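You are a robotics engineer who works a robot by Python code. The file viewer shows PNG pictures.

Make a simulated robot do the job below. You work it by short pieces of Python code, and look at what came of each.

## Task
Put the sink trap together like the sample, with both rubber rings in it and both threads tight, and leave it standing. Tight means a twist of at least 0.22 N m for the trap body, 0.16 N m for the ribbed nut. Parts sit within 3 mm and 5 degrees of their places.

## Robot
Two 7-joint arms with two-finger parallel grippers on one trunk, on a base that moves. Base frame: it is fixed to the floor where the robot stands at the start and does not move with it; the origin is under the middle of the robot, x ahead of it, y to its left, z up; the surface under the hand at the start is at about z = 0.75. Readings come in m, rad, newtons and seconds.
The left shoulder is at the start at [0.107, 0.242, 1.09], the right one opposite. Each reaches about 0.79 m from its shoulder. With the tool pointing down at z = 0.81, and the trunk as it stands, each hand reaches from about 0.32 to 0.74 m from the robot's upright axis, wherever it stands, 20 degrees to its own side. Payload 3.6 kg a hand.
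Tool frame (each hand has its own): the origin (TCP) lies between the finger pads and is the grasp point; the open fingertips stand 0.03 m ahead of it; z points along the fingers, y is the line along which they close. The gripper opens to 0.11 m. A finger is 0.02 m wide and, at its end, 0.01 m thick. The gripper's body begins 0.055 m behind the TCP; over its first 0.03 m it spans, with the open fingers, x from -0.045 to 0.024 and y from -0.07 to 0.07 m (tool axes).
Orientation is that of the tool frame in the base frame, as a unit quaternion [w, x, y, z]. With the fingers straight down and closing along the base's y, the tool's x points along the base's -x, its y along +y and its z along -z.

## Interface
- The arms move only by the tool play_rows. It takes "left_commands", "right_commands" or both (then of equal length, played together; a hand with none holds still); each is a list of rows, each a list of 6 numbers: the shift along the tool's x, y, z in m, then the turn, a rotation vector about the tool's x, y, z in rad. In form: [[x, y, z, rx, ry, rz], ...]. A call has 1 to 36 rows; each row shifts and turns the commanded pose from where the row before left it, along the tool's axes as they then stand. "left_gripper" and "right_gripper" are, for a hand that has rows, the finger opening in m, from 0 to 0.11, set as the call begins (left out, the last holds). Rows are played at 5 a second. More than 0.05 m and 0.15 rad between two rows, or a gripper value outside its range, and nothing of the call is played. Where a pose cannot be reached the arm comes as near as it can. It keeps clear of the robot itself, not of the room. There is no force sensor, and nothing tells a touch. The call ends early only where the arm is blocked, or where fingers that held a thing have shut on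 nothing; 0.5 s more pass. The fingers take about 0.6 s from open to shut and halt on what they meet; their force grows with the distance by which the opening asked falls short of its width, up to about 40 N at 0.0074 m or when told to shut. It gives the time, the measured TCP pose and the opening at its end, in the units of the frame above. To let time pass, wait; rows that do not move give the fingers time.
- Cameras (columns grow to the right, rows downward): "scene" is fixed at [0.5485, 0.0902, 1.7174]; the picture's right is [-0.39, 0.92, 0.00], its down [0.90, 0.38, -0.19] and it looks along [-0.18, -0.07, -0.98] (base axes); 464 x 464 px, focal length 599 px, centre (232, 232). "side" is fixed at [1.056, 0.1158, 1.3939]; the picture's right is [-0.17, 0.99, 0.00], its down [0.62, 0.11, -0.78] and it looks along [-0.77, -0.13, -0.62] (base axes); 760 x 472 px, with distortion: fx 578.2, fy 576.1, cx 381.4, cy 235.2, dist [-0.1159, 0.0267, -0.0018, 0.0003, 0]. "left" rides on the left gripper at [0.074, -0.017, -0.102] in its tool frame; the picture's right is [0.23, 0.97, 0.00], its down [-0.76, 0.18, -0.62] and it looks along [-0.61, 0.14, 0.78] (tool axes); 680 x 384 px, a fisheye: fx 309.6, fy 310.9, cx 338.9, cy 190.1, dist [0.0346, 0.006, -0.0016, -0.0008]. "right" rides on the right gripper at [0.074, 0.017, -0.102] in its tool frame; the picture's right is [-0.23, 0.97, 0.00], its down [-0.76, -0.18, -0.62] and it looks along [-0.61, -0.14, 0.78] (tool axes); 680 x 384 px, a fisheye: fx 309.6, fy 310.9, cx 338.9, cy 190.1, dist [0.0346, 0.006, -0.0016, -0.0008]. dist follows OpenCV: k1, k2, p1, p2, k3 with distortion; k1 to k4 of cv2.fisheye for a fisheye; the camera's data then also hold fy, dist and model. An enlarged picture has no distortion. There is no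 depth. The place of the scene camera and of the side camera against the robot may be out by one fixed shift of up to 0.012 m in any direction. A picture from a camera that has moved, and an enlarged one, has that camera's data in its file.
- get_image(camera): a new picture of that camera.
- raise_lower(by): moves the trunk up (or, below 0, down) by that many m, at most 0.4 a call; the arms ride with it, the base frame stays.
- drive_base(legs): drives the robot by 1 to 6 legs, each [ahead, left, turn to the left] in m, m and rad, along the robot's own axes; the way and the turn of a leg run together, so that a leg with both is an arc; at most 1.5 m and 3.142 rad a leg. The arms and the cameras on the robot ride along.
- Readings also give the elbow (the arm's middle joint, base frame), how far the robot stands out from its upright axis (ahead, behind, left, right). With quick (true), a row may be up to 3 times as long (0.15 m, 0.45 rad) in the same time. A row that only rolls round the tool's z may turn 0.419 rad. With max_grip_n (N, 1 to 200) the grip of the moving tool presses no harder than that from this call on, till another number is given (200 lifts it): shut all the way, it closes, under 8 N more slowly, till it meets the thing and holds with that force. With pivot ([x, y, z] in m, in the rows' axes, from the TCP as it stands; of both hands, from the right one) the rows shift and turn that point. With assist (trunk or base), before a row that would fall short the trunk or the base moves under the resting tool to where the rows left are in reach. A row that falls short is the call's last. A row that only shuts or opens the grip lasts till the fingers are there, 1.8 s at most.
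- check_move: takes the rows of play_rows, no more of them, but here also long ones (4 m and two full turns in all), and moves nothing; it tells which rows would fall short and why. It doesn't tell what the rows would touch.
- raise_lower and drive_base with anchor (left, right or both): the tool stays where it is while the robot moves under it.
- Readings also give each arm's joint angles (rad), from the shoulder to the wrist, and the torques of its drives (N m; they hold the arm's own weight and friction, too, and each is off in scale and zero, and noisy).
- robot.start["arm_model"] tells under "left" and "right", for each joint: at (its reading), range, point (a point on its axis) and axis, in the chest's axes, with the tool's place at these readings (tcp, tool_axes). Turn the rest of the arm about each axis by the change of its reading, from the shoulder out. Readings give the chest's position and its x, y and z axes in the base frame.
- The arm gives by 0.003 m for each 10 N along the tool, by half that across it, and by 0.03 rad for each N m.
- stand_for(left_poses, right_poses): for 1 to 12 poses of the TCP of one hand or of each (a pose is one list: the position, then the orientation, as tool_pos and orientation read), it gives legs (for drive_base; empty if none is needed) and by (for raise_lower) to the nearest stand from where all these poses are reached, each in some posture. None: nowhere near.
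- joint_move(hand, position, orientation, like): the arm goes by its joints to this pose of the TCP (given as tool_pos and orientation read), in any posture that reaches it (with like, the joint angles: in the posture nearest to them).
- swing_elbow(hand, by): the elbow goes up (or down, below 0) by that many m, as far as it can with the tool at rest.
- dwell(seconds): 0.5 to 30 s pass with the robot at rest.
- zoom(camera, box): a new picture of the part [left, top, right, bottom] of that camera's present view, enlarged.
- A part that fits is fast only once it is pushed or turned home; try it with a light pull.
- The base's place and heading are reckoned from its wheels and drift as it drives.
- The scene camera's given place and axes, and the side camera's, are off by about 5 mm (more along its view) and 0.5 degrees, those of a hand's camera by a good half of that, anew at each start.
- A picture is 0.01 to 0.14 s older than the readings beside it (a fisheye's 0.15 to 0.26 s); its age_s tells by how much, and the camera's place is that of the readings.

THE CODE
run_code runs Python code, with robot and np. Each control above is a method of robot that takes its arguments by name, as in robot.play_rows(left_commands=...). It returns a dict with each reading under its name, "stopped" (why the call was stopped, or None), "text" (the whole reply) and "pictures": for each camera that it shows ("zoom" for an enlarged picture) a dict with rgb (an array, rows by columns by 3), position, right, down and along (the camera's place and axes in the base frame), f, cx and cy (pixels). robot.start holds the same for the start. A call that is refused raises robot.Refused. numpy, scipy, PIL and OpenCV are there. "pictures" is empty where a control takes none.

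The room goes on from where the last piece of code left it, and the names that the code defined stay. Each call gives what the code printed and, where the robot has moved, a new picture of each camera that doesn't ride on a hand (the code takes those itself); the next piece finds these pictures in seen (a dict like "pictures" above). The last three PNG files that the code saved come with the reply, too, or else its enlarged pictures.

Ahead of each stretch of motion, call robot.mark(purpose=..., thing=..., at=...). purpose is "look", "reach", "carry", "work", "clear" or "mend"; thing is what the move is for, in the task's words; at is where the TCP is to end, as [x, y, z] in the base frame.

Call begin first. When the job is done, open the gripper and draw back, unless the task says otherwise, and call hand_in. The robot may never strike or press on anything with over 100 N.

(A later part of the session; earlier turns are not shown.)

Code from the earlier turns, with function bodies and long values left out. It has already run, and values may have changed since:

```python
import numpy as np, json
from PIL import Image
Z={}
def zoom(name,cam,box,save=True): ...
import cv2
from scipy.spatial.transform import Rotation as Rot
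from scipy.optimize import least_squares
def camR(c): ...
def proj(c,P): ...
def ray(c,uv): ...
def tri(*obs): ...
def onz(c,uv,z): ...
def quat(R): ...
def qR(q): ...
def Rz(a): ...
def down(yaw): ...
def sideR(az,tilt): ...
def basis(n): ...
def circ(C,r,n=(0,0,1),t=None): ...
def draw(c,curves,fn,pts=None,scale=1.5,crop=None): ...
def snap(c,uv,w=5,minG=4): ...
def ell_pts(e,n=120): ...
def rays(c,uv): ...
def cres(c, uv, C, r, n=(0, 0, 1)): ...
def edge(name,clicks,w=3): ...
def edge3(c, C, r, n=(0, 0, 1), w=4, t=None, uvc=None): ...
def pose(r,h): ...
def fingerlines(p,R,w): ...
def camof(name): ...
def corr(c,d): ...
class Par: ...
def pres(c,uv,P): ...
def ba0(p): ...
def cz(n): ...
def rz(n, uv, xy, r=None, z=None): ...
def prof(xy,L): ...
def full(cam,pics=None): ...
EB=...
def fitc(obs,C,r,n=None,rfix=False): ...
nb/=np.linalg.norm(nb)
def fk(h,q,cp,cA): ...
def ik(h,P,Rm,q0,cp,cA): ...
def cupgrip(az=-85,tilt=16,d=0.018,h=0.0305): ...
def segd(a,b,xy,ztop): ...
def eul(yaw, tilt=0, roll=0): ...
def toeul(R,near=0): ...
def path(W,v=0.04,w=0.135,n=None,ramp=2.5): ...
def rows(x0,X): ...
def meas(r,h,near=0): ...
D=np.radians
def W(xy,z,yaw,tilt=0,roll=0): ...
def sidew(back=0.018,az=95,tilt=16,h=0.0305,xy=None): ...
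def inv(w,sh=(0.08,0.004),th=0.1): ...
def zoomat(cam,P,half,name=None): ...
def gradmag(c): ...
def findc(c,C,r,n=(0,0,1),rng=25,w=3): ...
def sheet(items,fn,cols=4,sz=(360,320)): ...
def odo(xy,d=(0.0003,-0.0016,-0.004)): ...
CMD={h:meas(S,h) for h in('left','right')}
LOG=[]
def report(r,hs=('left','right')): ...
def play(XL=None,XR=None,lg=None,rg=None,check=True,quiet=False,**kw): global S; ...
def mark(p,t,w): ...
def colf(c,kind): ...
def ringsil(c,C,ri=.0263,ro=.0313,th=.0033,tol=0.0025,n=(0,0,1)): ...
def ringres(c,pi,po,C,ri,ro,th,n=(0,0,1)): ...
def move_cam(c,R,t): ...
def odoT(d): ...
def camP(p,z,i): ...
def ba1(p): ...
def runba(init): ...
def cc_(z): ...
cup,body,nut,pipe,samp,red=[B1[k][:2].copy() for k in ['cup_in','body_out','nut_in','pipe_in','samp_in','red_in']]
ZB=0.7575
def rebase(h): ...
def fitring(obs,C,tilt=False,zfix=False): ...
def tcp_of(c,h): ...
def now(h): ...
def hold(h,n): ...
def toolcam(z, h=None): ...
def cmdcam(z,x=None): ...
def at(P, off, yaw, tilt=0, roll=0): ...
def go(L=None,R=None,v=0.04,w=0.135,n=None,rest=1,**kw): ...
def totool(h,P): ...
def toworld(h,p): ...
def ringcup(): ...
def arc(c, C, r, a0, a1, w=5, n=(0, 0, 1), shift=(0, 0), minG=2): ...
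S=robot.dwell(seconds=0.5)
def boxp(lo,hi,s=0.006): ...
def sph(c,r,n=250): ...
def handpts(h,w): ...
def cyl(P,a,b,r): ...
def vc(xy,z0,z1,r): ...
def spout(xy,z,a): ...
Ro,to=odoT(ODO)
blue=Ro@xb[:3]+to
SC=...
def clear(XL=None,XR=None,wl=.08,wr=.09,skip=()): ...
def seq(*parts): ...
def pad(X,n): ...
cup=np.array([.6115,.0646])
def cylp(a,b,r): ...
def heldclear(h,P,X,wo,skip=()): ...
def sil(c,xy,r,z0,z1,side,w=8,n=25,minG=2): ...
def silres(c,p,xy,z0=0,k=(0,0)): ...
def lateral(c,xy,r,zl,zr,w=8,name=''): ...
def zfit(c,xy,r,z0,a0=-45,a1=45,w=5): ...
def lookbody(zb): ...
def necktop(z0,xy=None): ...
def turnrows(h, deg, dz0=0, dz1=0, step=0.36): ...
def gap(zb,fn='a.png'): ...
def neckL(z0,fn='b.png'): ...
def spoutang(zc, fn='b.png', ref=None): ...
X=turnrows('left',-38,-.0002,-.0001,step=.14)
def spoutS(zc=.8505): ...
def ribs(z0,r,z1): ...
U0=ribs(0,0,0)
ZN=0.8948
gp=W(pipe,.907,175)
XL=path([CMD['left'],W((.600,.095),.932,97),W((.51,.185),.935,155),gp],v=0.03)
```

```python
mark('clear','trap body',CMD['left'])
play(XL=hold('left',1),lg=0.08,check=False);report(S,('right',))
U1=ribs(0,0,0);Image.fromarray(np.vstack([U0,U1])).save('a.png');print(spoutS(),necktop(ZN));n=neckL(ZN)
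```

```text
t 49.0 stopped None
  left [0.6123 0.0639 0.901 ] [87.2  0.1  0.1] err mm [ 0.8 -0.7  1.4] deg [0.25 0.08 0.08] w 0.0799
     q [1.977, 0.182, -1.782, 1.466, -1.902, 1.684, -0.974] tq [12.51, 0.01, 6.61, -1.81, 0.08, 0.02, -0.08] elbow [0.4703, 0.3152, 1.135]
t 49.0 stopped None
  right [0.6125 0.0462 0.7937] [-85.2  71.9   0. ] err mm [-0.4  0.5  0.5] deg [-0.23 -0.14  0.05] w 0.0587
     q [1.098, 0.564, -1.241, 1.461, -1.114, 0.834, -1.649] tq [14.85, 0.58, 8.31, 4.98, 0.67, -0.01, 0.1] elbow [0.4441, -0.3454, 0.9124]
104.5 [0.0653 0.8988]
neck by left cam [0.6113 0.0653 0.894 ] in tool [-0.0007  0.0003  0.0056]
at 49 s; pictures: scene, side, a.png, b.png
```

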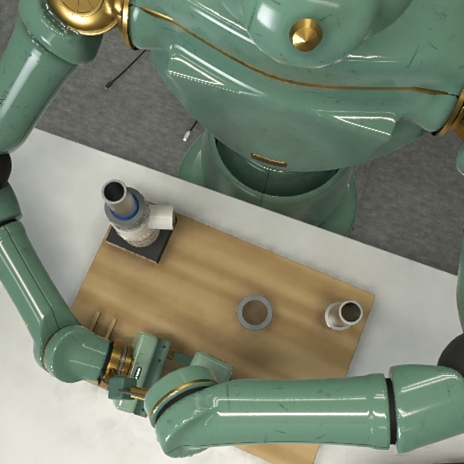

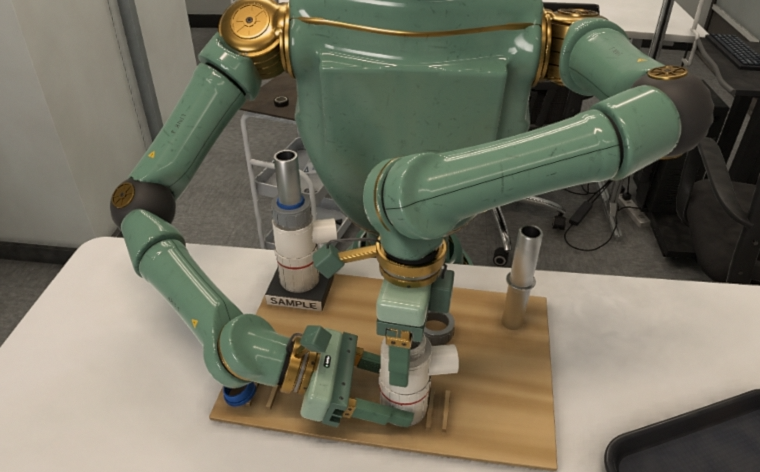

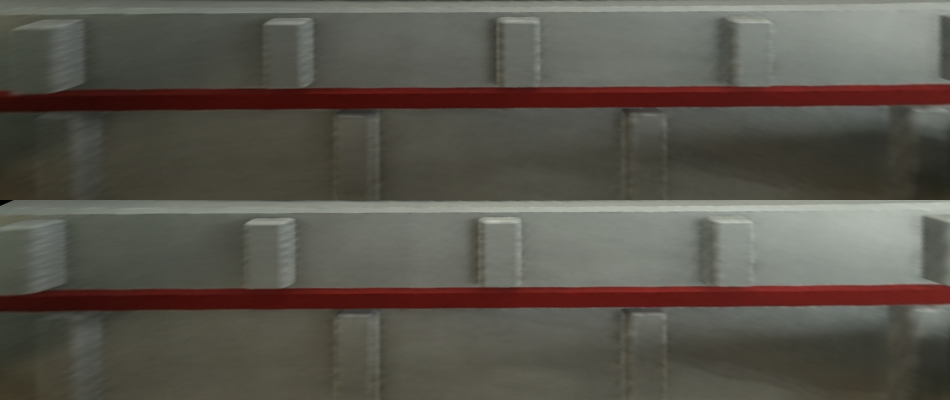

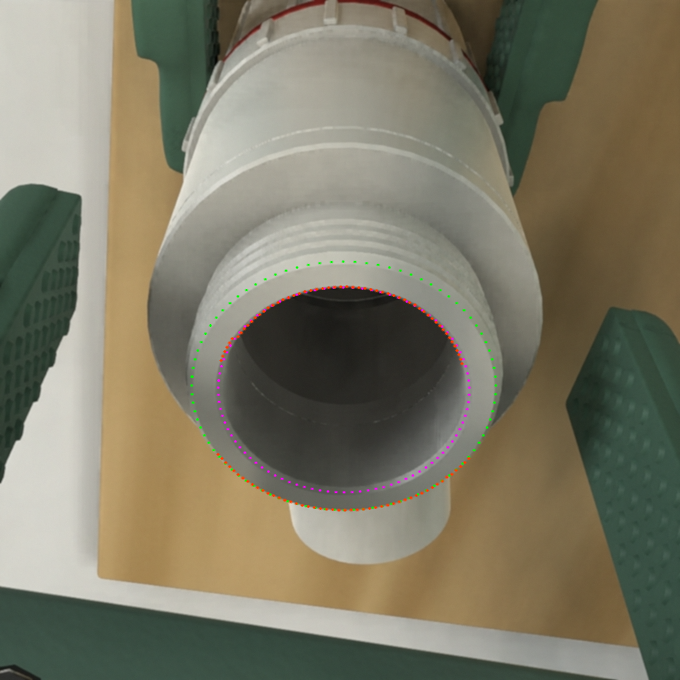

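```python
SC['cup'][3]=spout(cup,.8505,104)
nbw=Ro@nb
# hand along the ring's axis, closing across the tilt
tiltb=np.degrees(np.arccos(nbw[2]));yawb=np.degrees(np.arctan2(nbw[1],nbw[0]));print(tiltb,yawb,eul(D(yawb),D(tiltb))[:,2]+nbw)
offb=np.array([0,0,.0302-.0092])
gbl=at(blue,offb,yawb,tiltb);pre=at(blue+nbw*.04,offb,yawb,tiltb+3)
x=CMD['right'];b1=x.copy();b1[:3]+=[.004,-.05,.022];b1[4]-=D(8)
XR=seq(hold('right',1),path([x,b1,W((.625,-.105),.855,-87,38),pre,gbl],v=0.028))
XL=path([CMD['left'],W((.600,.095),.932,97),W((.51,.185),.935,155),gp],v=0.03,n=len(XR))
n=max(len(XL),len(XR))+2;XL,XR=pad(XL,n),pad(XR,n)
m=clear(XL,XR,.08,.078);assert m>0.005
mark('clear','cup',CMD['right'])
play(XR=hold('right',1),rg=0.078,check=False,quiet=True);assert S['right_gripper_width']>0.074
mark('reach','pipe (left hand) and blue rubber ring (right hand)',gp)
play(XL,XR)
z=zoomat('left',[*pipe,.915],0.05);c=cmdcam(z);p=findc(c,[*pipe,.9319],.0129);xp,e=fitc([(c,p)],[*pipe,.9319],.01292,rfix=True);print('pipe',xp,e,totool('left',xp[:3]))
draw(c,prof(pipe,[(.0129,.9319),(.021,.8467),(.016,ZB)]),'a.png',scale=1.2)
z=zoomat('right',blue-nbw*.005,0.045);c2=cmdcam(z)
def bluecurves(C,n): return [circ(C-n*d,r,n) for d,r in [(0,.0166),(0,.018),(.011,.0215),(.016,.0215)]]
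draw(c2,bluecurves(blue,nbw),'b.png',scale=1.4)
```

```text
13.694123356917753 -88.99146870785786 [ 0. -0.  0.]
17 rows {'l:cup': (9, 0), 'l:pipe': (24, 13), 'r:cup': (7, 1), 'r:blue': (17, 12), 'r:board': (9, 13)}
t 53.3 stopped None
  left [0.4349 0.2037 0.9092] [174.8   0.3  -0.1] err mm [ 1.4 -0.8  2.2] deg [-0.16  0.35 -0.1 ] w 0.0799
     q [1.915, 0.826, -1.644, 2.396, -2.11, 1.84, 0.798] tq [8.68, -1.19, 5.4, -0.48, 0.07, 0.1, -0.11] elbow [0.3726, 0.4852, 1.114]
  right [ 0.6289 -0.1606  0.7989] [-89.   13.6   0.1] err mm [-0.5  0.2  0.6] deg [-0.04 -0.13  0.13] w 0.0776
     q [1.693, 0.867, -1.744, 1.742, -1.927, 1.333, -1.018] tq [14.09, 1.05, 9.48, 0.61, 0.08, -0.08, 0.06] elbow [0.4536, -0.4205, 1.0564]
pipe [0.4336 0.2053 0.9322 0.0129] 0.025312693203745823 [-0.0001 -0.0008 -0.0252]
at 53 s; pictures: scene, side, a.png, b.png
```

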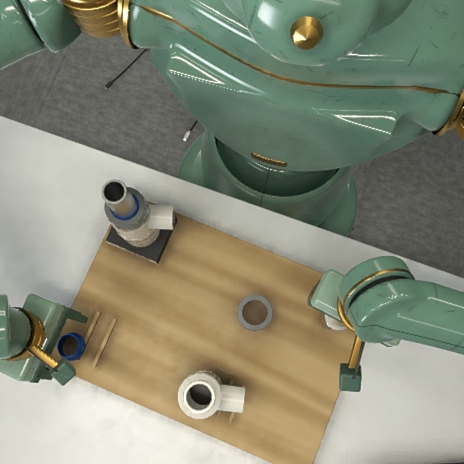

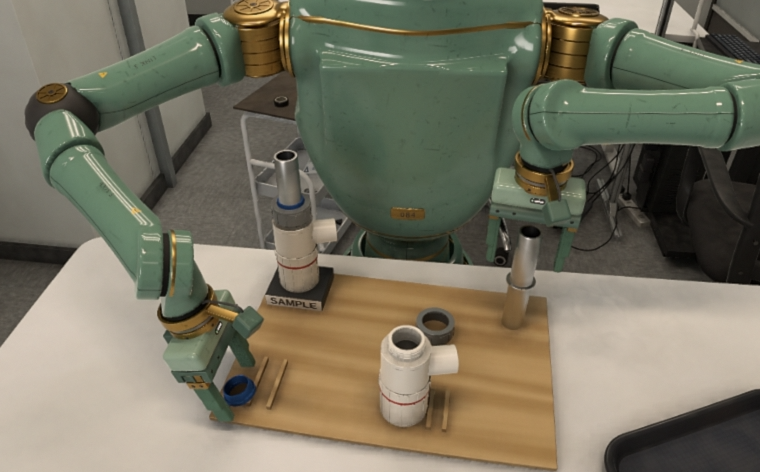

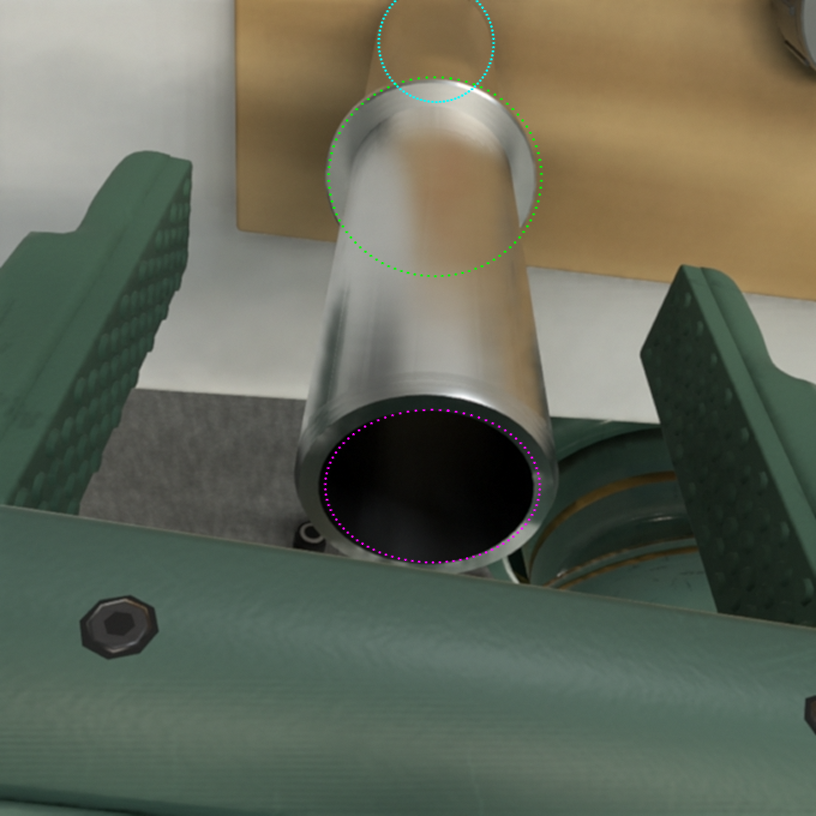

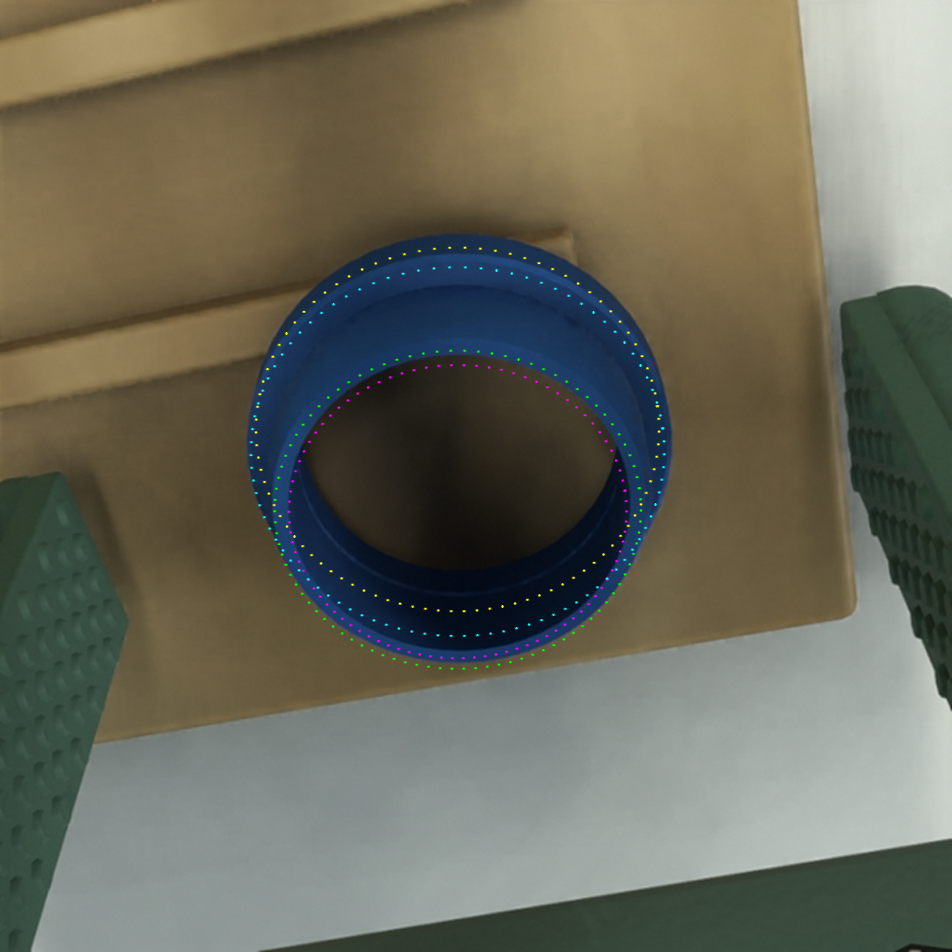

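```python
def bluefit(c,C,n,first=12,dims=(.0166,.018,.0218,.016),fn=None,parts=(0,1,2)):
    x=np.r_[C,n[0]/n[2],n[1]/n[2]]
    for w in(first,4,3):
        n=np.r_[x[3:5],1];n/=np.linalg.norm(n);C=x[:3]
        if w==first:
            p0=findc(c,C,dims[0],n,rng=first,w=2);sh=np.array(cv2.fitEllipse(p0.astype(np.float32))[0])-cv2.fitEllipse(proj(c,circ(C,dims[0],n)).astype(np.float32))[0];w=4
        else: sh=(0,0)
        P=[arc(c,C,dims[0],-180,177,w,n,sh),arc(c,C,dims[1],115,245,w,n,sh),arc(c,C-n*dims[3],dims[2],-65,65,w+2,n,sh)]
        def f(x):
            n=np.r_[x[3:5],1];n/=np.linalg.norm(n)
            R=[cres(c,P[0],x[:3],dims[0],n),cres(c,P[1],x[:3],dims[1],n),cres(c,P[2],x[:3]-n*dims[3],dims[2],n)]
            return np.concatenate([R[i] for i in parts])*1000
        s=least_squares(f,x,loss='soft_l1',f_scale=.1,x_scale=.001);x=s.x
    n=np.r_[x[3:5],1];n/=np.linalg.norm(n)
    if fn: draw(c,bluecurves(x[:3],n),fn,pts=np.vstack(P),scale=1.3)
    return x[:3],n,np.sqrt(np.mean(s.fun**2)),P
C,n,e,P=bluefit(c2,blue,nbw,fn='a.png');Rr=eul(*CMD['right'][3:]);print(C,n,e,'tool',totool('right',C),Rr.T@n)
print(fitc([(cc_(Z[k]),p) for k,p in EB[:2]]+[(c2,P[0])],blue,.0166,nbw))
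print(now('right')-CMD['right'])
z=zoomat('side',blue+[.02,0,0],0.05);c3=cc_(z);x=CMD['right']
draw(c3,bluecurves(blue,nbw)[1:3]+fingerlines(x[:3],Rr,.0798),'b.png',scale=2,crop=[150,50,600,450])
o=[]
for cam in('scene','side'):
    k=cc_(zoomat(cam,[*cup,ZN],0.04));o.append((k,findc(k,[*cup,ZN],.0172,rng=12,w=2)))
xn,e=fitc(o,[*cup,ZN],.0172);print('neck',xn,e);sheet(o,'c.png')
```

```text
[ 0.6297 -0.1547  0.779 ] [-0.0005 -0.2383  0.9712] 0.05031270922404679 tool [0.0013 0.0004 0.0202] [-0.0016 -0.0047 -1.    ]
(array([ 0.6293, -0.155 ,  0.7784,  0.0167,  0.0067, -0.2525]), np.float64(0.32825271757860885))
[-0.0002  0.0015  0.0011 -0.0015 -0.0041  0.0017]
neck [0.6114 0.0641 0.895  0.0174] 0.20229760023126234
at 53 s; pictures: a.png, b.png, c.png
```

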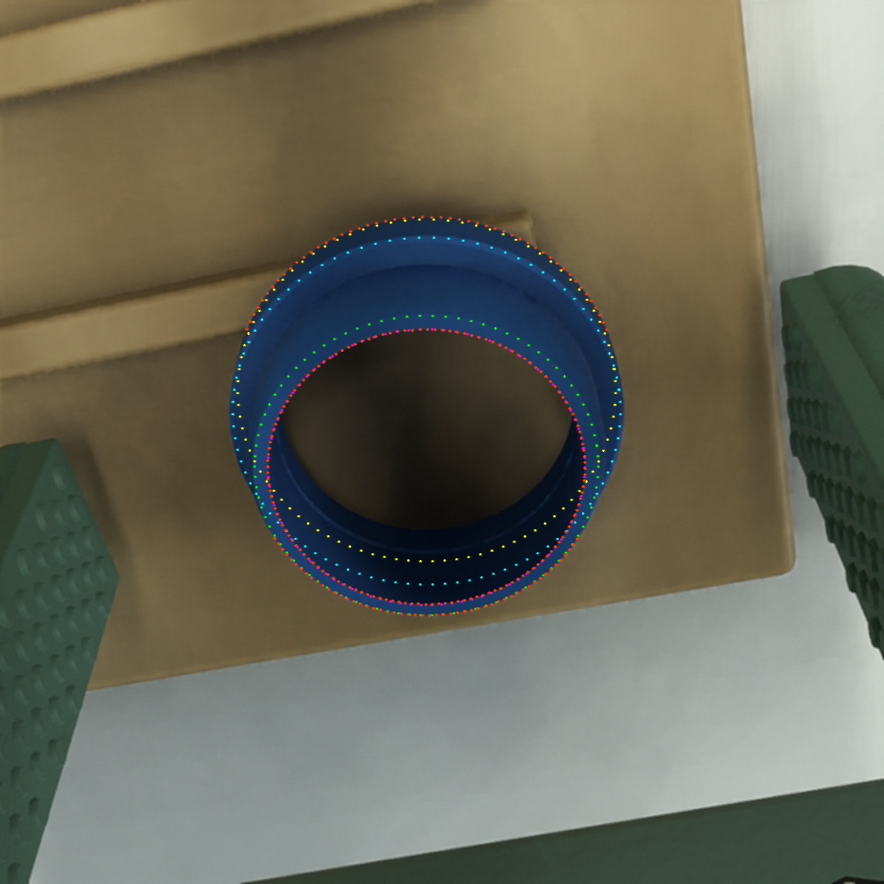

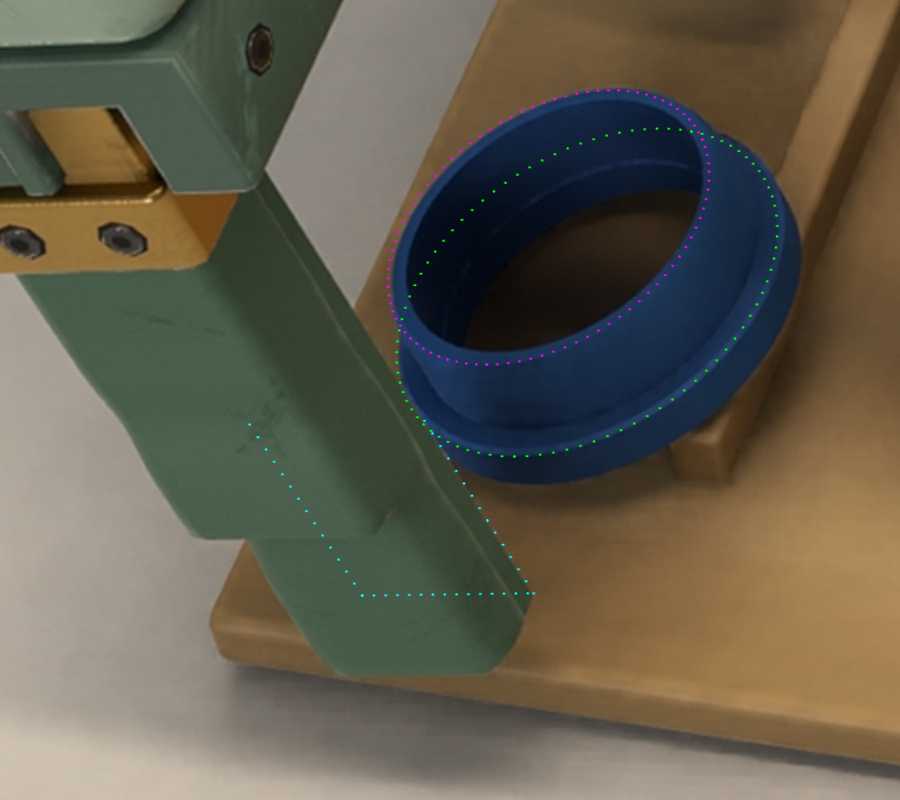

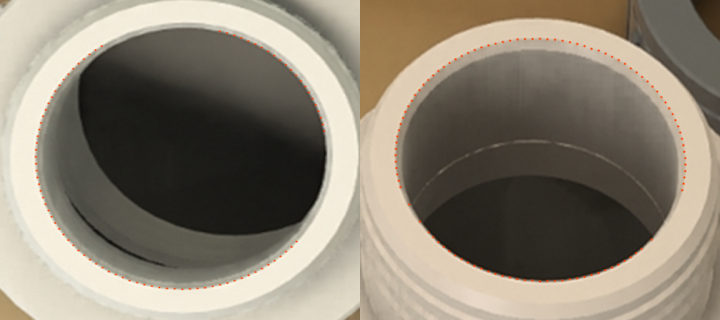

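```python
cup=xn[:2].copy();ZN=0.895
CMD['right'][:3]+=[-.0003,-.0007,-.0007];CMD['left'][:3]+=[-.0001,-.0006,-.0002]
play(XL=hold('left',2),XR=hold('right',2),lg=0.0,rg=0.0,max_grip_n=12,check=False)
z=zoomat('left',[*pipe,.90],0.06);c=cmdcam(z);p=findc(c,[*pipe,.9319],.0129);xp,e=fitc([(c,p)],[*pipe,.9319],.01292,rfix=True);print('pipe',xp,e,totool('left',xp[:3]))
draw(c,prof(xp[:2],[(.0129,.9319),(.021,.8467),(.016,ZB)]),'a.png',scale=1.2)
z=zoomat('right',blue-nbw*.005,0.045);c2=cmdcam(z)
C,n,e,P=bluefit(c2,blue,nbw,fn='b.png');Rr=eul(*CMD['right'][3:]);print(C,n,e,'tool',totool('right',C),Rr.T@n)
```

```text
t 57.3 stopped None
  left [0.4353 0.2038 0.9094] [175.2   0.2   0.1] err mm [ 1.9 -0.1  2.6] deg [0.18 0.22 0.12] w 0.0317
     q [1.915, 0.822, -1.644, 2.395, -2.112, 1.845, 0.805] tq [8.09, -1.59, 5.31, 0.19, 0.15, 0.08, -0.07] elbow [0.3756, 0.4868, 1.1119]
  right [ 0.6289 -0.1605  0.7986] [-89.   13.6   0. ] err mm [-0.2  1.   1. ] deg [-0.03 -0.05  0.05] w 0.0422
     q [1.689, 0.867, -1.742, 1.74, -1.925, 1.33, -1.019] tq [13.94, 0.94, 9.15, 1.17, 0.07, -0.08, 0.11] elbow [0.4534, -0.4218, 1.059]
pipe [0.4335 0.204  0.9311 0.0129] 0.018651779347258365 [ 0.0001 -0.0002 -0.0243]
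[ 0.629  -0.156   0.7789] [-0.0002 -0.2344  0.9721] 0.04920638693511911 tool [0.0009 0.     0.0195] [ 0.0025 -0.0043 -1.    ]
at 57 s; pictures: scene, side, a.png, b.png
```

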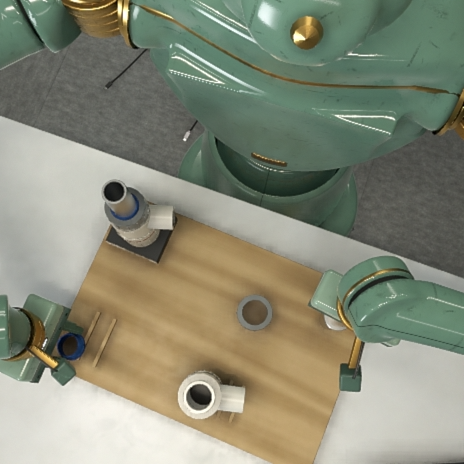

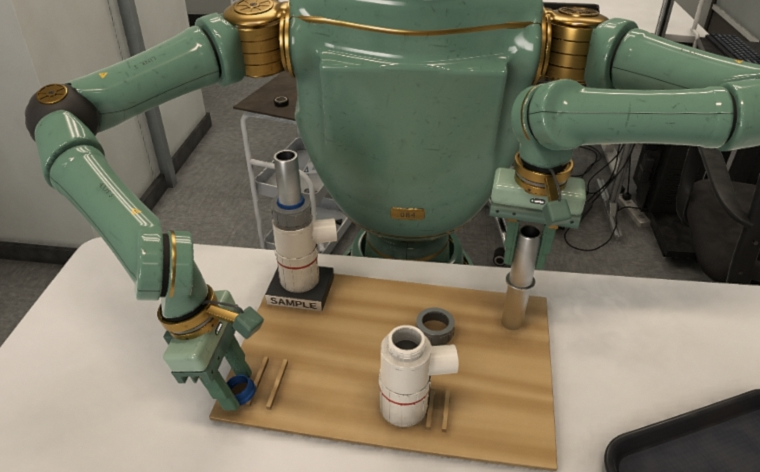

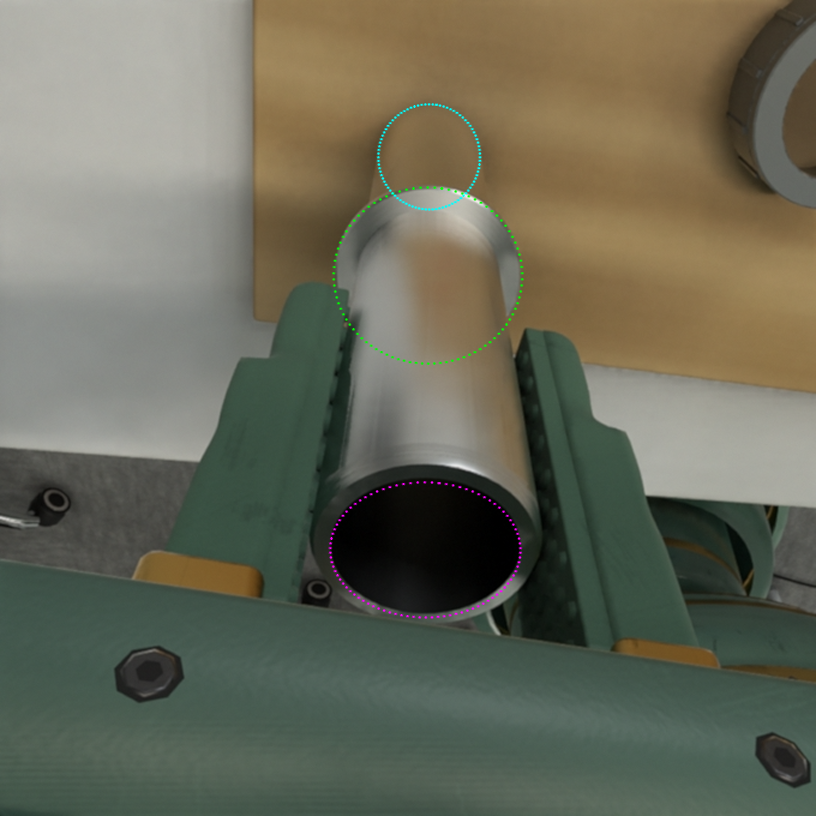

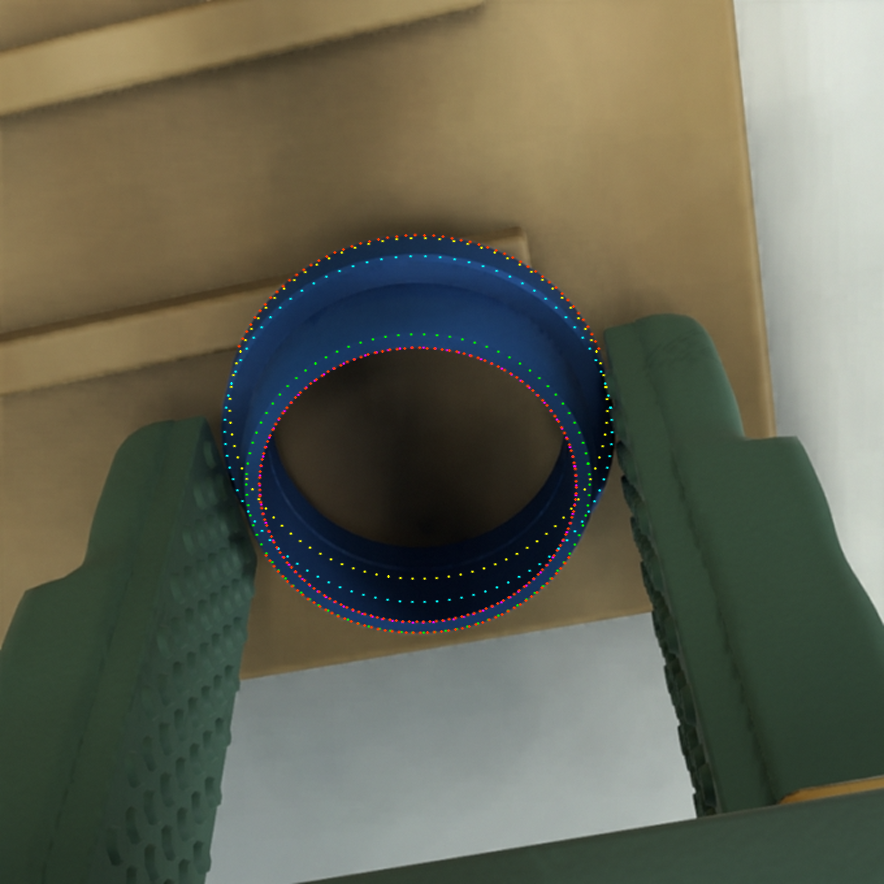

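```python
x=CMD['right'].copy();x[:3]+=eul(*x[3:])@[.0007,0,-.0019]
mark('mend','blue rubber ring',x)
play(XR=hold('right',1),rg=0.048,check=False,quiet=True)
play(XR=[x,x],check=False,quiet=True)
play(XR=hold('right',1),rg=0.0,check=False)
z=zoomat('right',blue-nbw*.005,0.045);c2=cmdcam(z)
C,n,e,P=bluefit(c2,blue,nbw,fn='b.png');Rr=eul(*CMD['right'][3:]);print(C,n,e,'tool',totool('right',C),Rr.T@n)
```

```text
t 59.6 stopped None
  right [ 0.6282 -0.1603  0.8016] [-89.   13.6   0.2] err mm [-0.9  0.9  2. ] deg [-0.05 -0.05  0.21] w 0.0365
     q [1.693, 0.869, -1.74, 1.744, -1.923, 1.337, -1.021] tq [14.28, 1.03, 9.5, 1.11, 0.1, -0.04, 0.07] elbow [0.4517, -0.4256, 1.0619]
[ 0.6289 -0.1558  0.7788] [-0.0038 -0.2339  0.9723] 0.06665940118646052 tool [ 0.0004 -0.      0.0216] [ 0.0031 -0.0079 -1.    ]
at 60 s; pictures: scene, side, b.png
```

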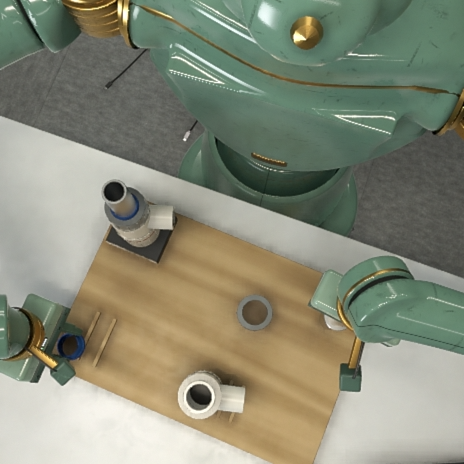

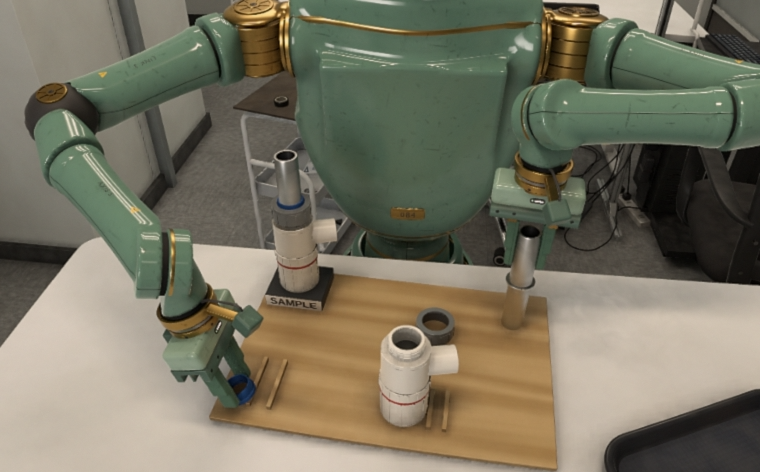

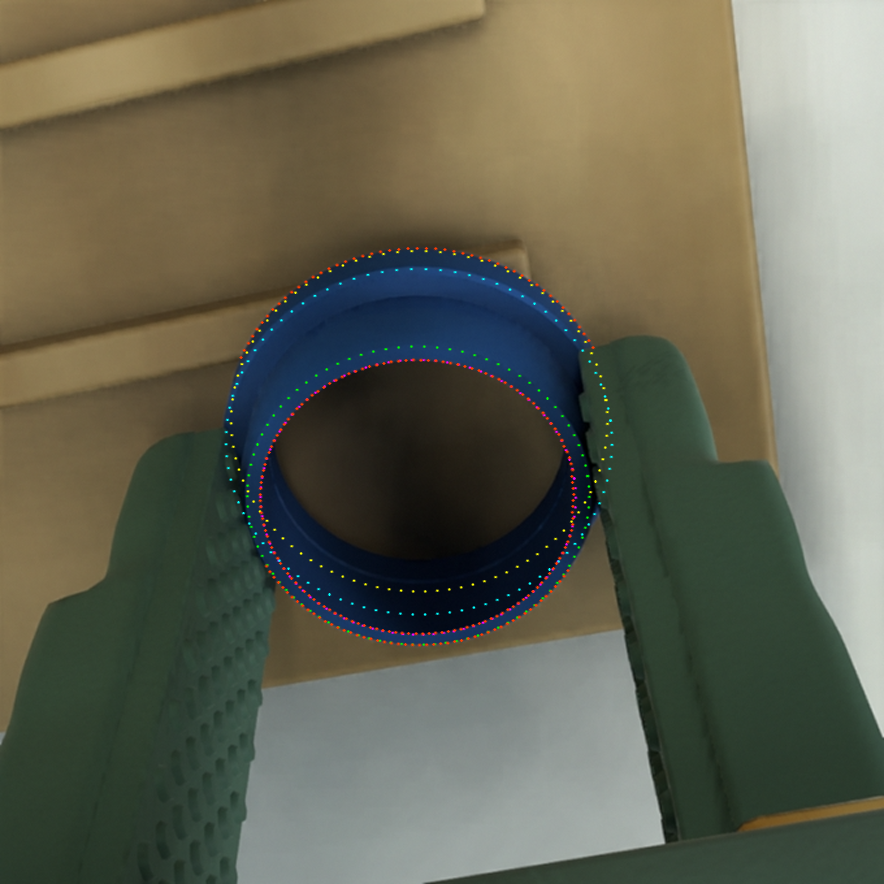

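```python
offb=totool('right',C);CMD['right'][:3]+=[.0002,0,-.0005]
CMD['left'][:3]+=[0,.0003,.0007];OFFP=0.150
SC.pop('pipe');SC.pop('blue')
PP=np.vstack([cylp((0,0,-.024),(0,0,OFFP),.016)])
x=CMD['left']
XL=path([x,W(pipe+[.012,-.008],.965,185),W((.54,.12),1.052,228),W(cup+[-.006,.004],1.064,264),W(cup,.9005+OFFP,270)],v=0.03);XL=pad(XL,len(XL)+3)
a=clear(XL,None,.032,.037);b=heldclear('left',PP,XL,.037);assert a>.02 and b>.004
mark('carry','pipe',W(cup,ZN-.087+OFFP,270))
play(XL)
zb=.9005
z=zoomat('left',[*cup,.915],0.04);c=cmdcam(z);draw(c,prof(cup,[(.016,zb),(.0208,ZN),(.030,.879),(.021,zb+.0892)]),'a.png',scale=1.4)
z=zoomat('side',[*cup,.93],0.065);c3=cc_(z);draw(c3,prof(cup,[(.016,zb),(.0208,ZN),(.030,.879),(.021,zb+.0892)]),'b.png',scale=2.4,crop=[230,0,530,473])
```

```text
19 rows {}
held {'cup': (6, 15)}
t 63.5 stopped None
  left [0.6127 0.0629 1.0506] [270.2   0.2   0.2] err mm [ 1.3 -1.2  0.1] deg [0.16 0.16 0.16] w 0.0317
     q [2.103, 0.147, -1.492, 1.316, -2.093, 2.194, 1.904] tq [12.57, 2.13, 6.32, -1.84, 0.04, 0.08, -0.09] elbow [0.461, 0.3018, 1.1839]
at 64 s; pictures: scene, side, a.png, b.png
```

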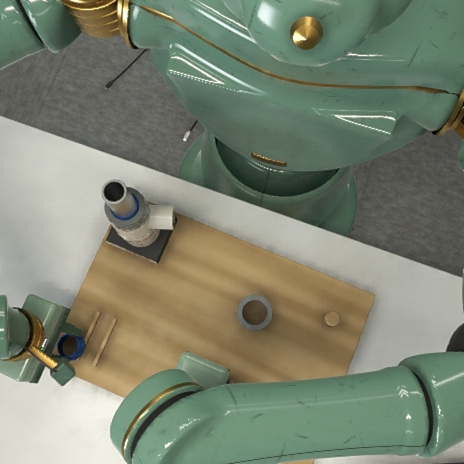

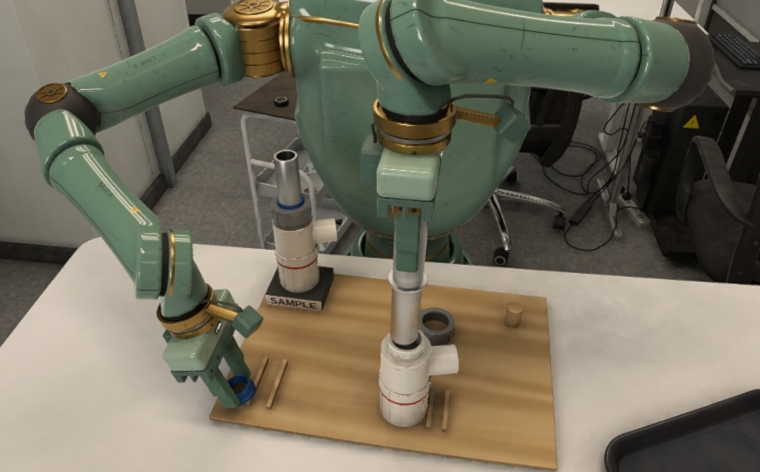

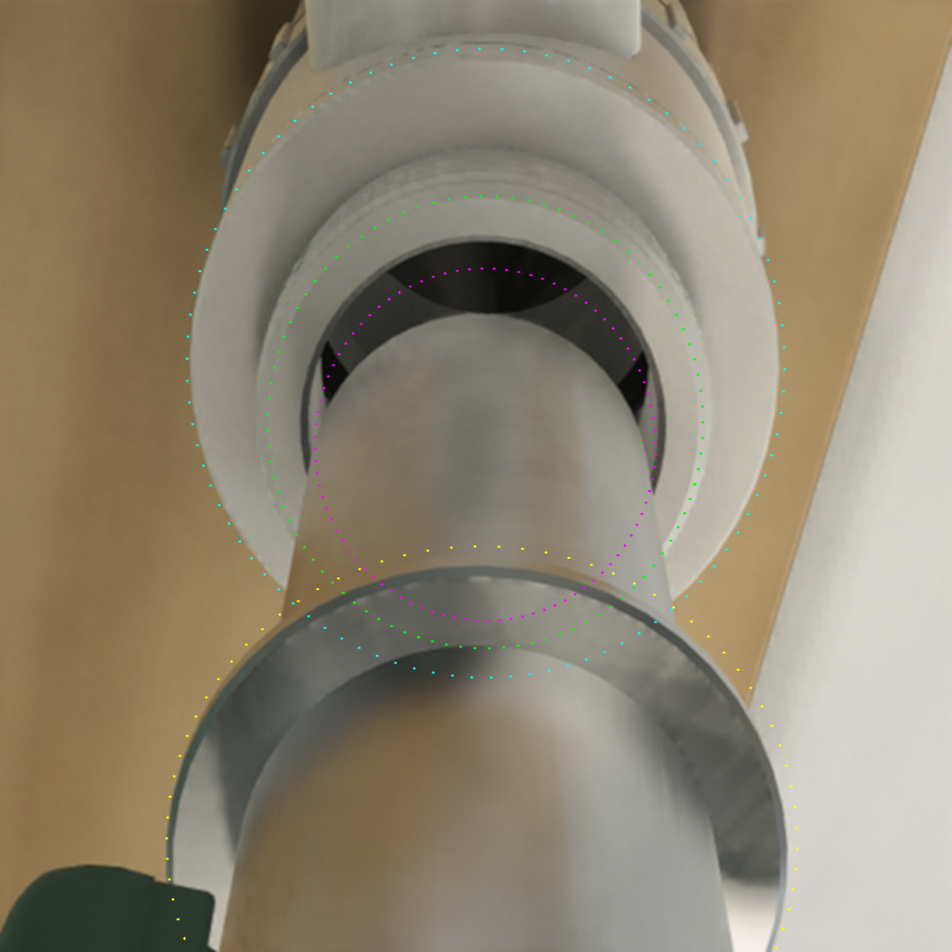

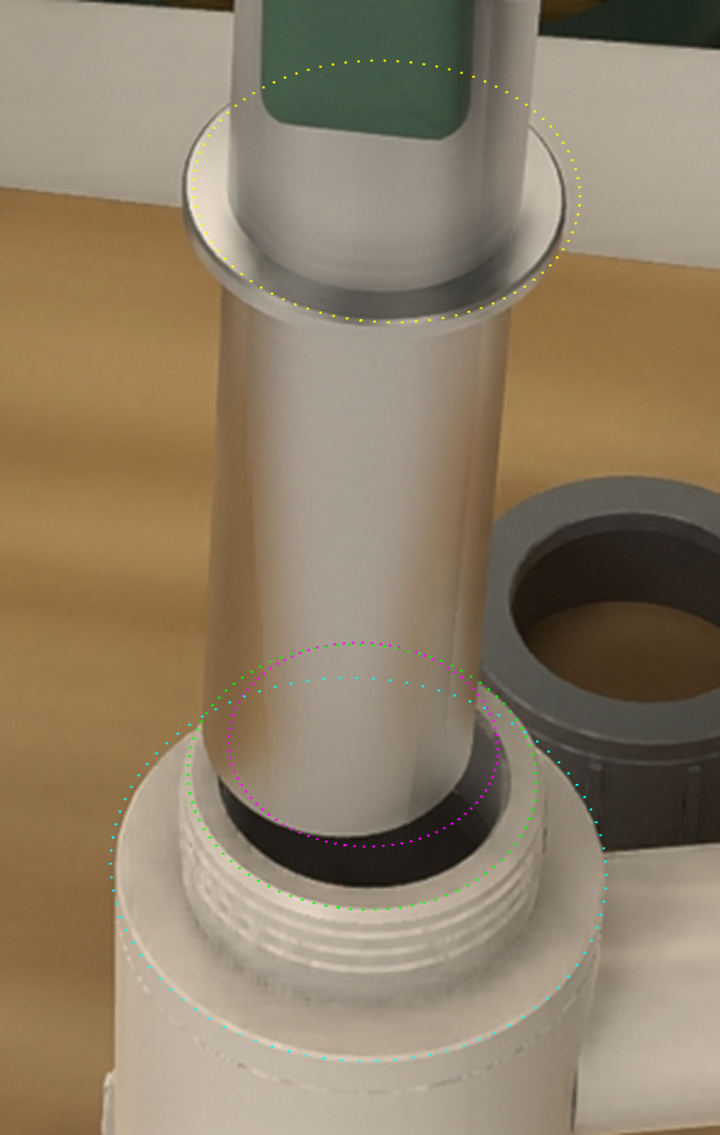

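```python
def silax(c,P0,k,r,z0,z1,side,w,n=30):
    zs=np.linspace(z0,z1,n);A=np.c_[P0[0]+k[0]*(zs-P0[2]),P0[1]+k[1]*(zs-P0[2]),zs]
    d=A[n//2,:2]-c['position'][:2];a=np.arctan2(-d[1],-d[0])+side*np.arccos(r/np.linalg.norm(d))
    return snap(c,proj(c,A+[r*np.cos(a),r*np.sin(a),0]),w,1.5)
zl=zoomat('left',[*cup,1.075],0.03);ct=cmdcam(zl);ptop=findc(ct,[*cup,zb+.1744],.0129,rng=25)
def pipefit(x,zb):
    for w in(5,3):
        P0=np.r_[x[:2],x[5]];k=x[2:4];n=np.r_[k,1];n/=np.linalg.norm(n)
        E=[(c3,s,np.vstack([silax(c3,P0,k,.0158,zb+.005,zb+.07,s,w),silax(c3,P0,k,.0158,zb+.10,zb+.115,s,w)])) for s in(-1,1)]+[(c,s,silax(c,P0,k,.0158,zb+.01,zb+.04,s,w)) for s in(-1,1)]
        pb=[(c3,arc(c3,P0,.0155,-55,55,w,n)),(c,arc(c,P0,.0158,-55,55,w+2,n))]
        def f(x):
            n=np.r_[x[2:4],1];n/=np.linalg.norm(n);P0=np.r_[x[:2],x[5]]
            return np.concatenate([np.abs(silres(q,p,x[:2],x[5],x[2:4])[0])-x[4] for q,s,p in E]+[cres(q,p,P0+n*.0005,x[4],n) for q,p in pb]+[cres(ct,ptop[::3],P0+n*.1744,.01292,n)])*1000
        s=least_squares(f,x,loss='soft_l1',f_scale=.1,x_scale=.001);x=s.x
    return x,np.median(np.abs(s.fun)),E,pb
xq,e,E,pb=pipefit(np.r_[cup+[.0003,-.003],0,.021,.0158,zb],zb);print(xq,e,xq[:2]-cup)
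for q in(c,c3):
    p=arc(q,[*cup,ZN],.0174,-75,75,4);s=least_squares(lambda x:cres(q,p,[*x,ZN],.0174)*1000,cup,loss='soft_l1',f_scale=.1,x_scale=.001);print('neck',s.x-cup)
draw(c3,[],'b.png',pts=np.vstack([p for q,s,p in E if q is c3]+[pb[0][1]]),scale=1.6,crop=[230,0,530,473]);draw(c,[],'a.png',pts=np.vstack([p for q,s,p in E if q is c]+[pb[1][1]]),scale=1)
z=zoomat('side',[*pipe,.765],0.04);draw(cc_(z),prof(pipe,[(.0118,ZB)]),'c.png',scale=1)
```

```text
[ 0.6115  0.0606 -0.0025  0.0253  0.016   0.9011] 0.09912638573978533 [ 0.0001 -0.0035]
neck [ 0.0001 -0.0003]
neck [0.0001 0.0002]
at 64 s; pictures: b.png, a.png, c.png
```

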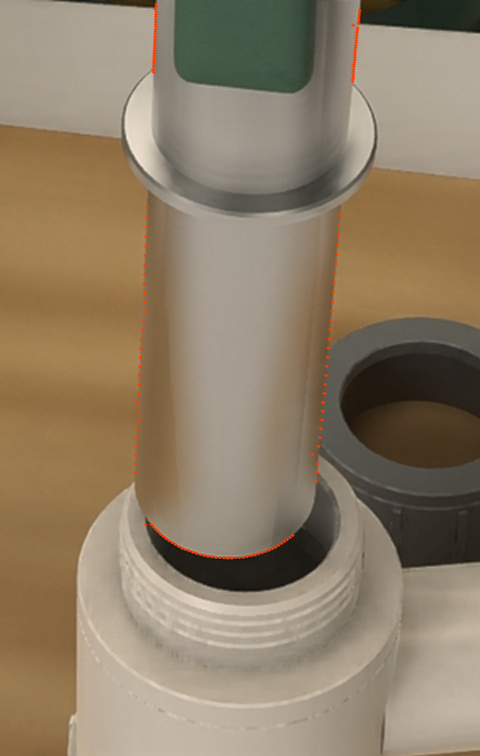

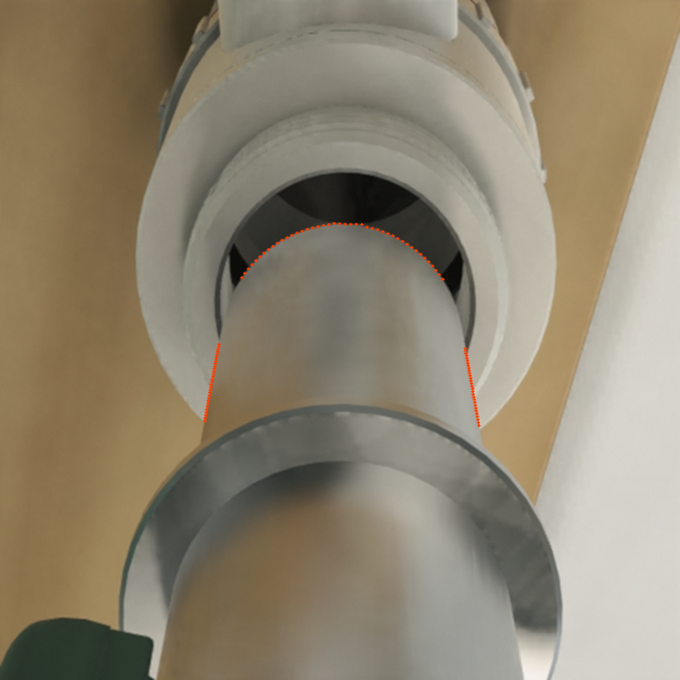

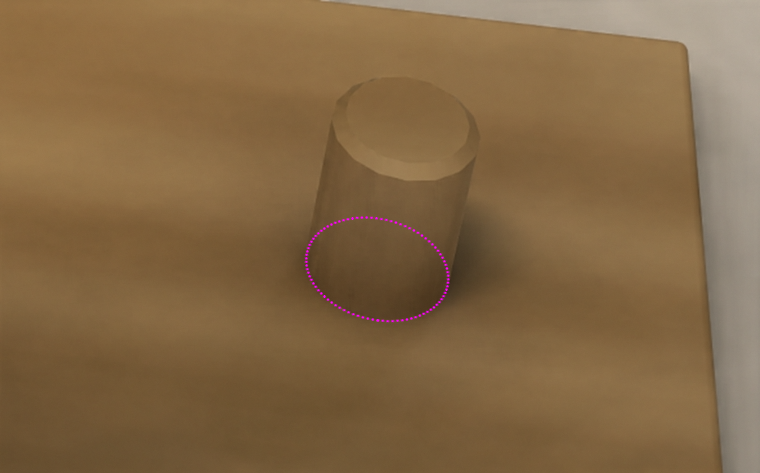

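```python
def upright(h,nw):
    # hand angles that make the held thing's axis (now nw in the base frame) vertical
    nw=np.array(nw)/np.linalg.norm(nw);Rc=Rot.from_rotvec(np.cross(nw,[0,0,1])).as_matrix();return np.degrees(toeul(Rc@eul(*CMD[h][3:]),CMD[h][3]))
offp=totool('left',[*xq[:2],xq[5]]);ang=upright('left',[xq[2]*.6,xq[3],1]);print(offp,ang)
XL=seq(at([*(cup*.7+xq[:2]*.3),.900],offp,*(ang*.7+np.degrees(CMD['left'][3:])*.3)),*[at([*cup,q],offp,*ang) for q in(.899,.897,.894,.890,.886,.886)])
play(XL)
zb=.886
z=zoomat('left',[*cup,.90],0.045);c=cmdcam(z);draw(c,prof(cup,[(.0208,ZN),(.030,.879),(.0205,zb+.0892)]),'a.png',scale=1)
z=zoomat('side',[*cup,.92],0.065);c3=cc_(z);draw(c3,prof(cup,[(.0208,ZN),(.030,.879),(.0205,zb+.0892)]),'b.png',scale=2,crop=[230,0,530,473])
```

```text
[-0.0035  0.0001  0.1494] [269.9989   1.4468   0.0853]
t 65.3 stopped None
  left [0.6122 0.0638 1.0362] [270.2   1.5  -0.1] err mm [ 0.7 -0.   0.8] deg [ 0.16  0.09 -0.17] w 0.0317
     q [2.084, 0.147, -1.508, 1.337, -2.11, 2.178, 1.927] tq [12.53, 2.01, 6.25, -1.32, -0.03, -0.07, -0.12] elbow [0.4645, 0.3033, 1.1797]
at 65 s; pictures: scene, side, a.png, b.png
```

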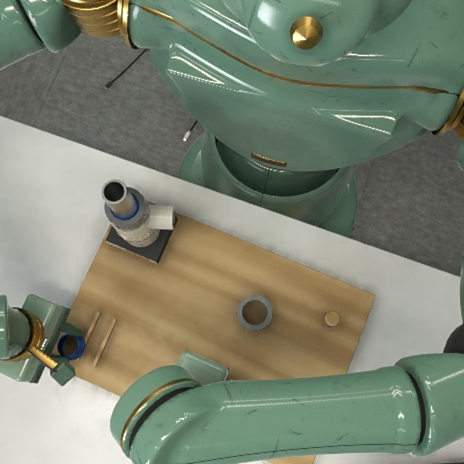

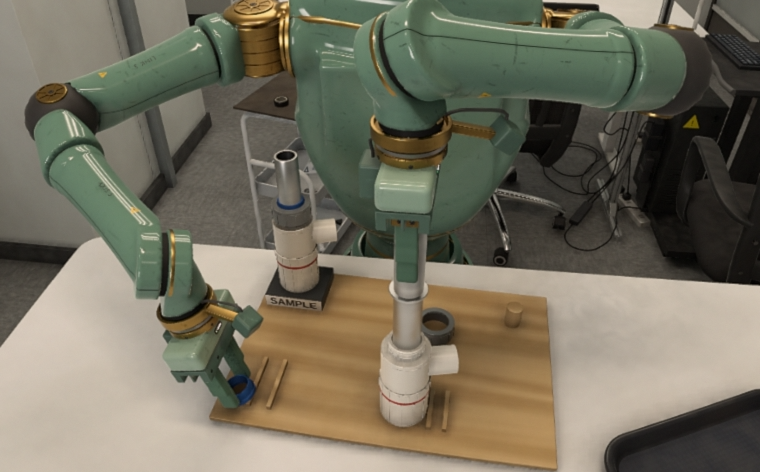

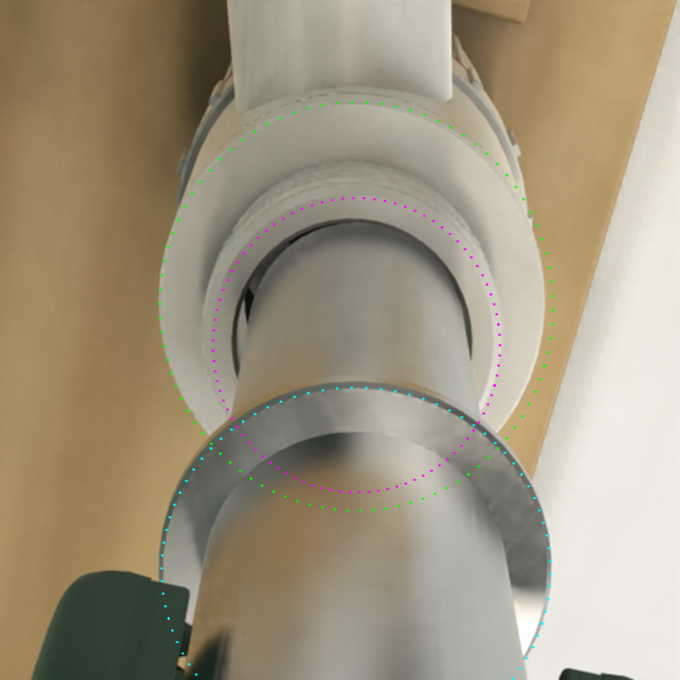

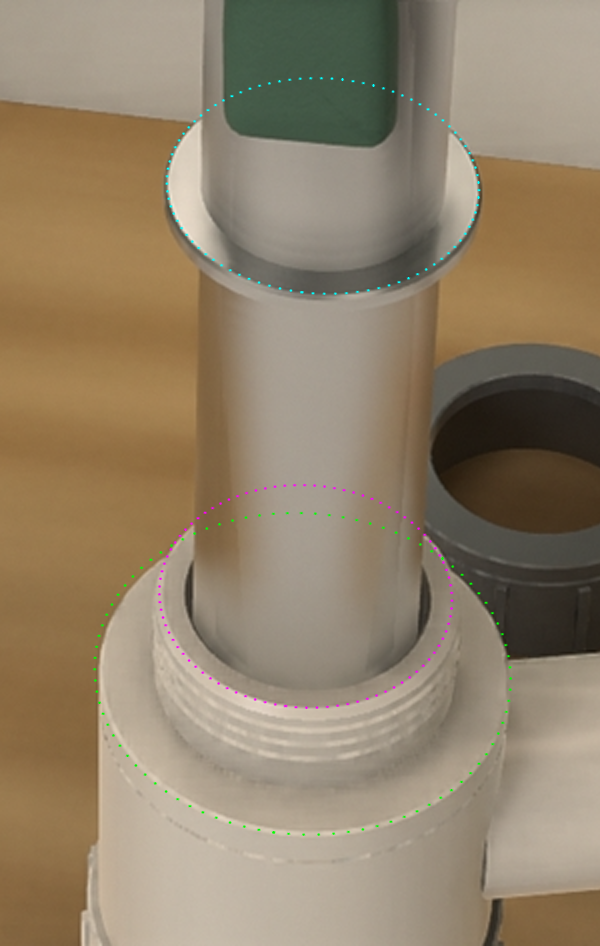

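```python
CMD['left'][:3]+=[.0005,0,0]
go(L=[at([*cup,.878],offp,*ang),at([*cup,.8072],offp,*ang)],v=0.014,rest=2)
zb=.8078
z=zoomat('left',[*cup,.90],0.045);c=cmdcam(z);draw(c,prof(cup,[(.030,.879),(.0205,zb+.0892)]),'a.png',scale=1)
z=zoomat('side',[*cup,.88],0.065);c3=cc_(z);draw(c3,prof(cup,[(.030,.879),(.0205,zb+.0892),(.0313,.8122)]),'b.png',scale=2,crop=[230,0,530,473])
```

```text
t 67.4 stopped None
  left [0.6117 0.0643 0.9583] [270.2   1.5  -0. ] err mm [0.2 0.5 1.7] deg [ 0.16  0.01 -0.09] w 0.0317
     q [1.923, 0.175, -1.529, 1.433, -2.175, 2.051, 2.047] tq [11.35, 0.17, 5.46, -1.0, 0.01, 0.03, -0.08] elbow [0.4728, 0.3096, 1.1268]
at 67 s; pictures: scene, side, a.png, b.png
```

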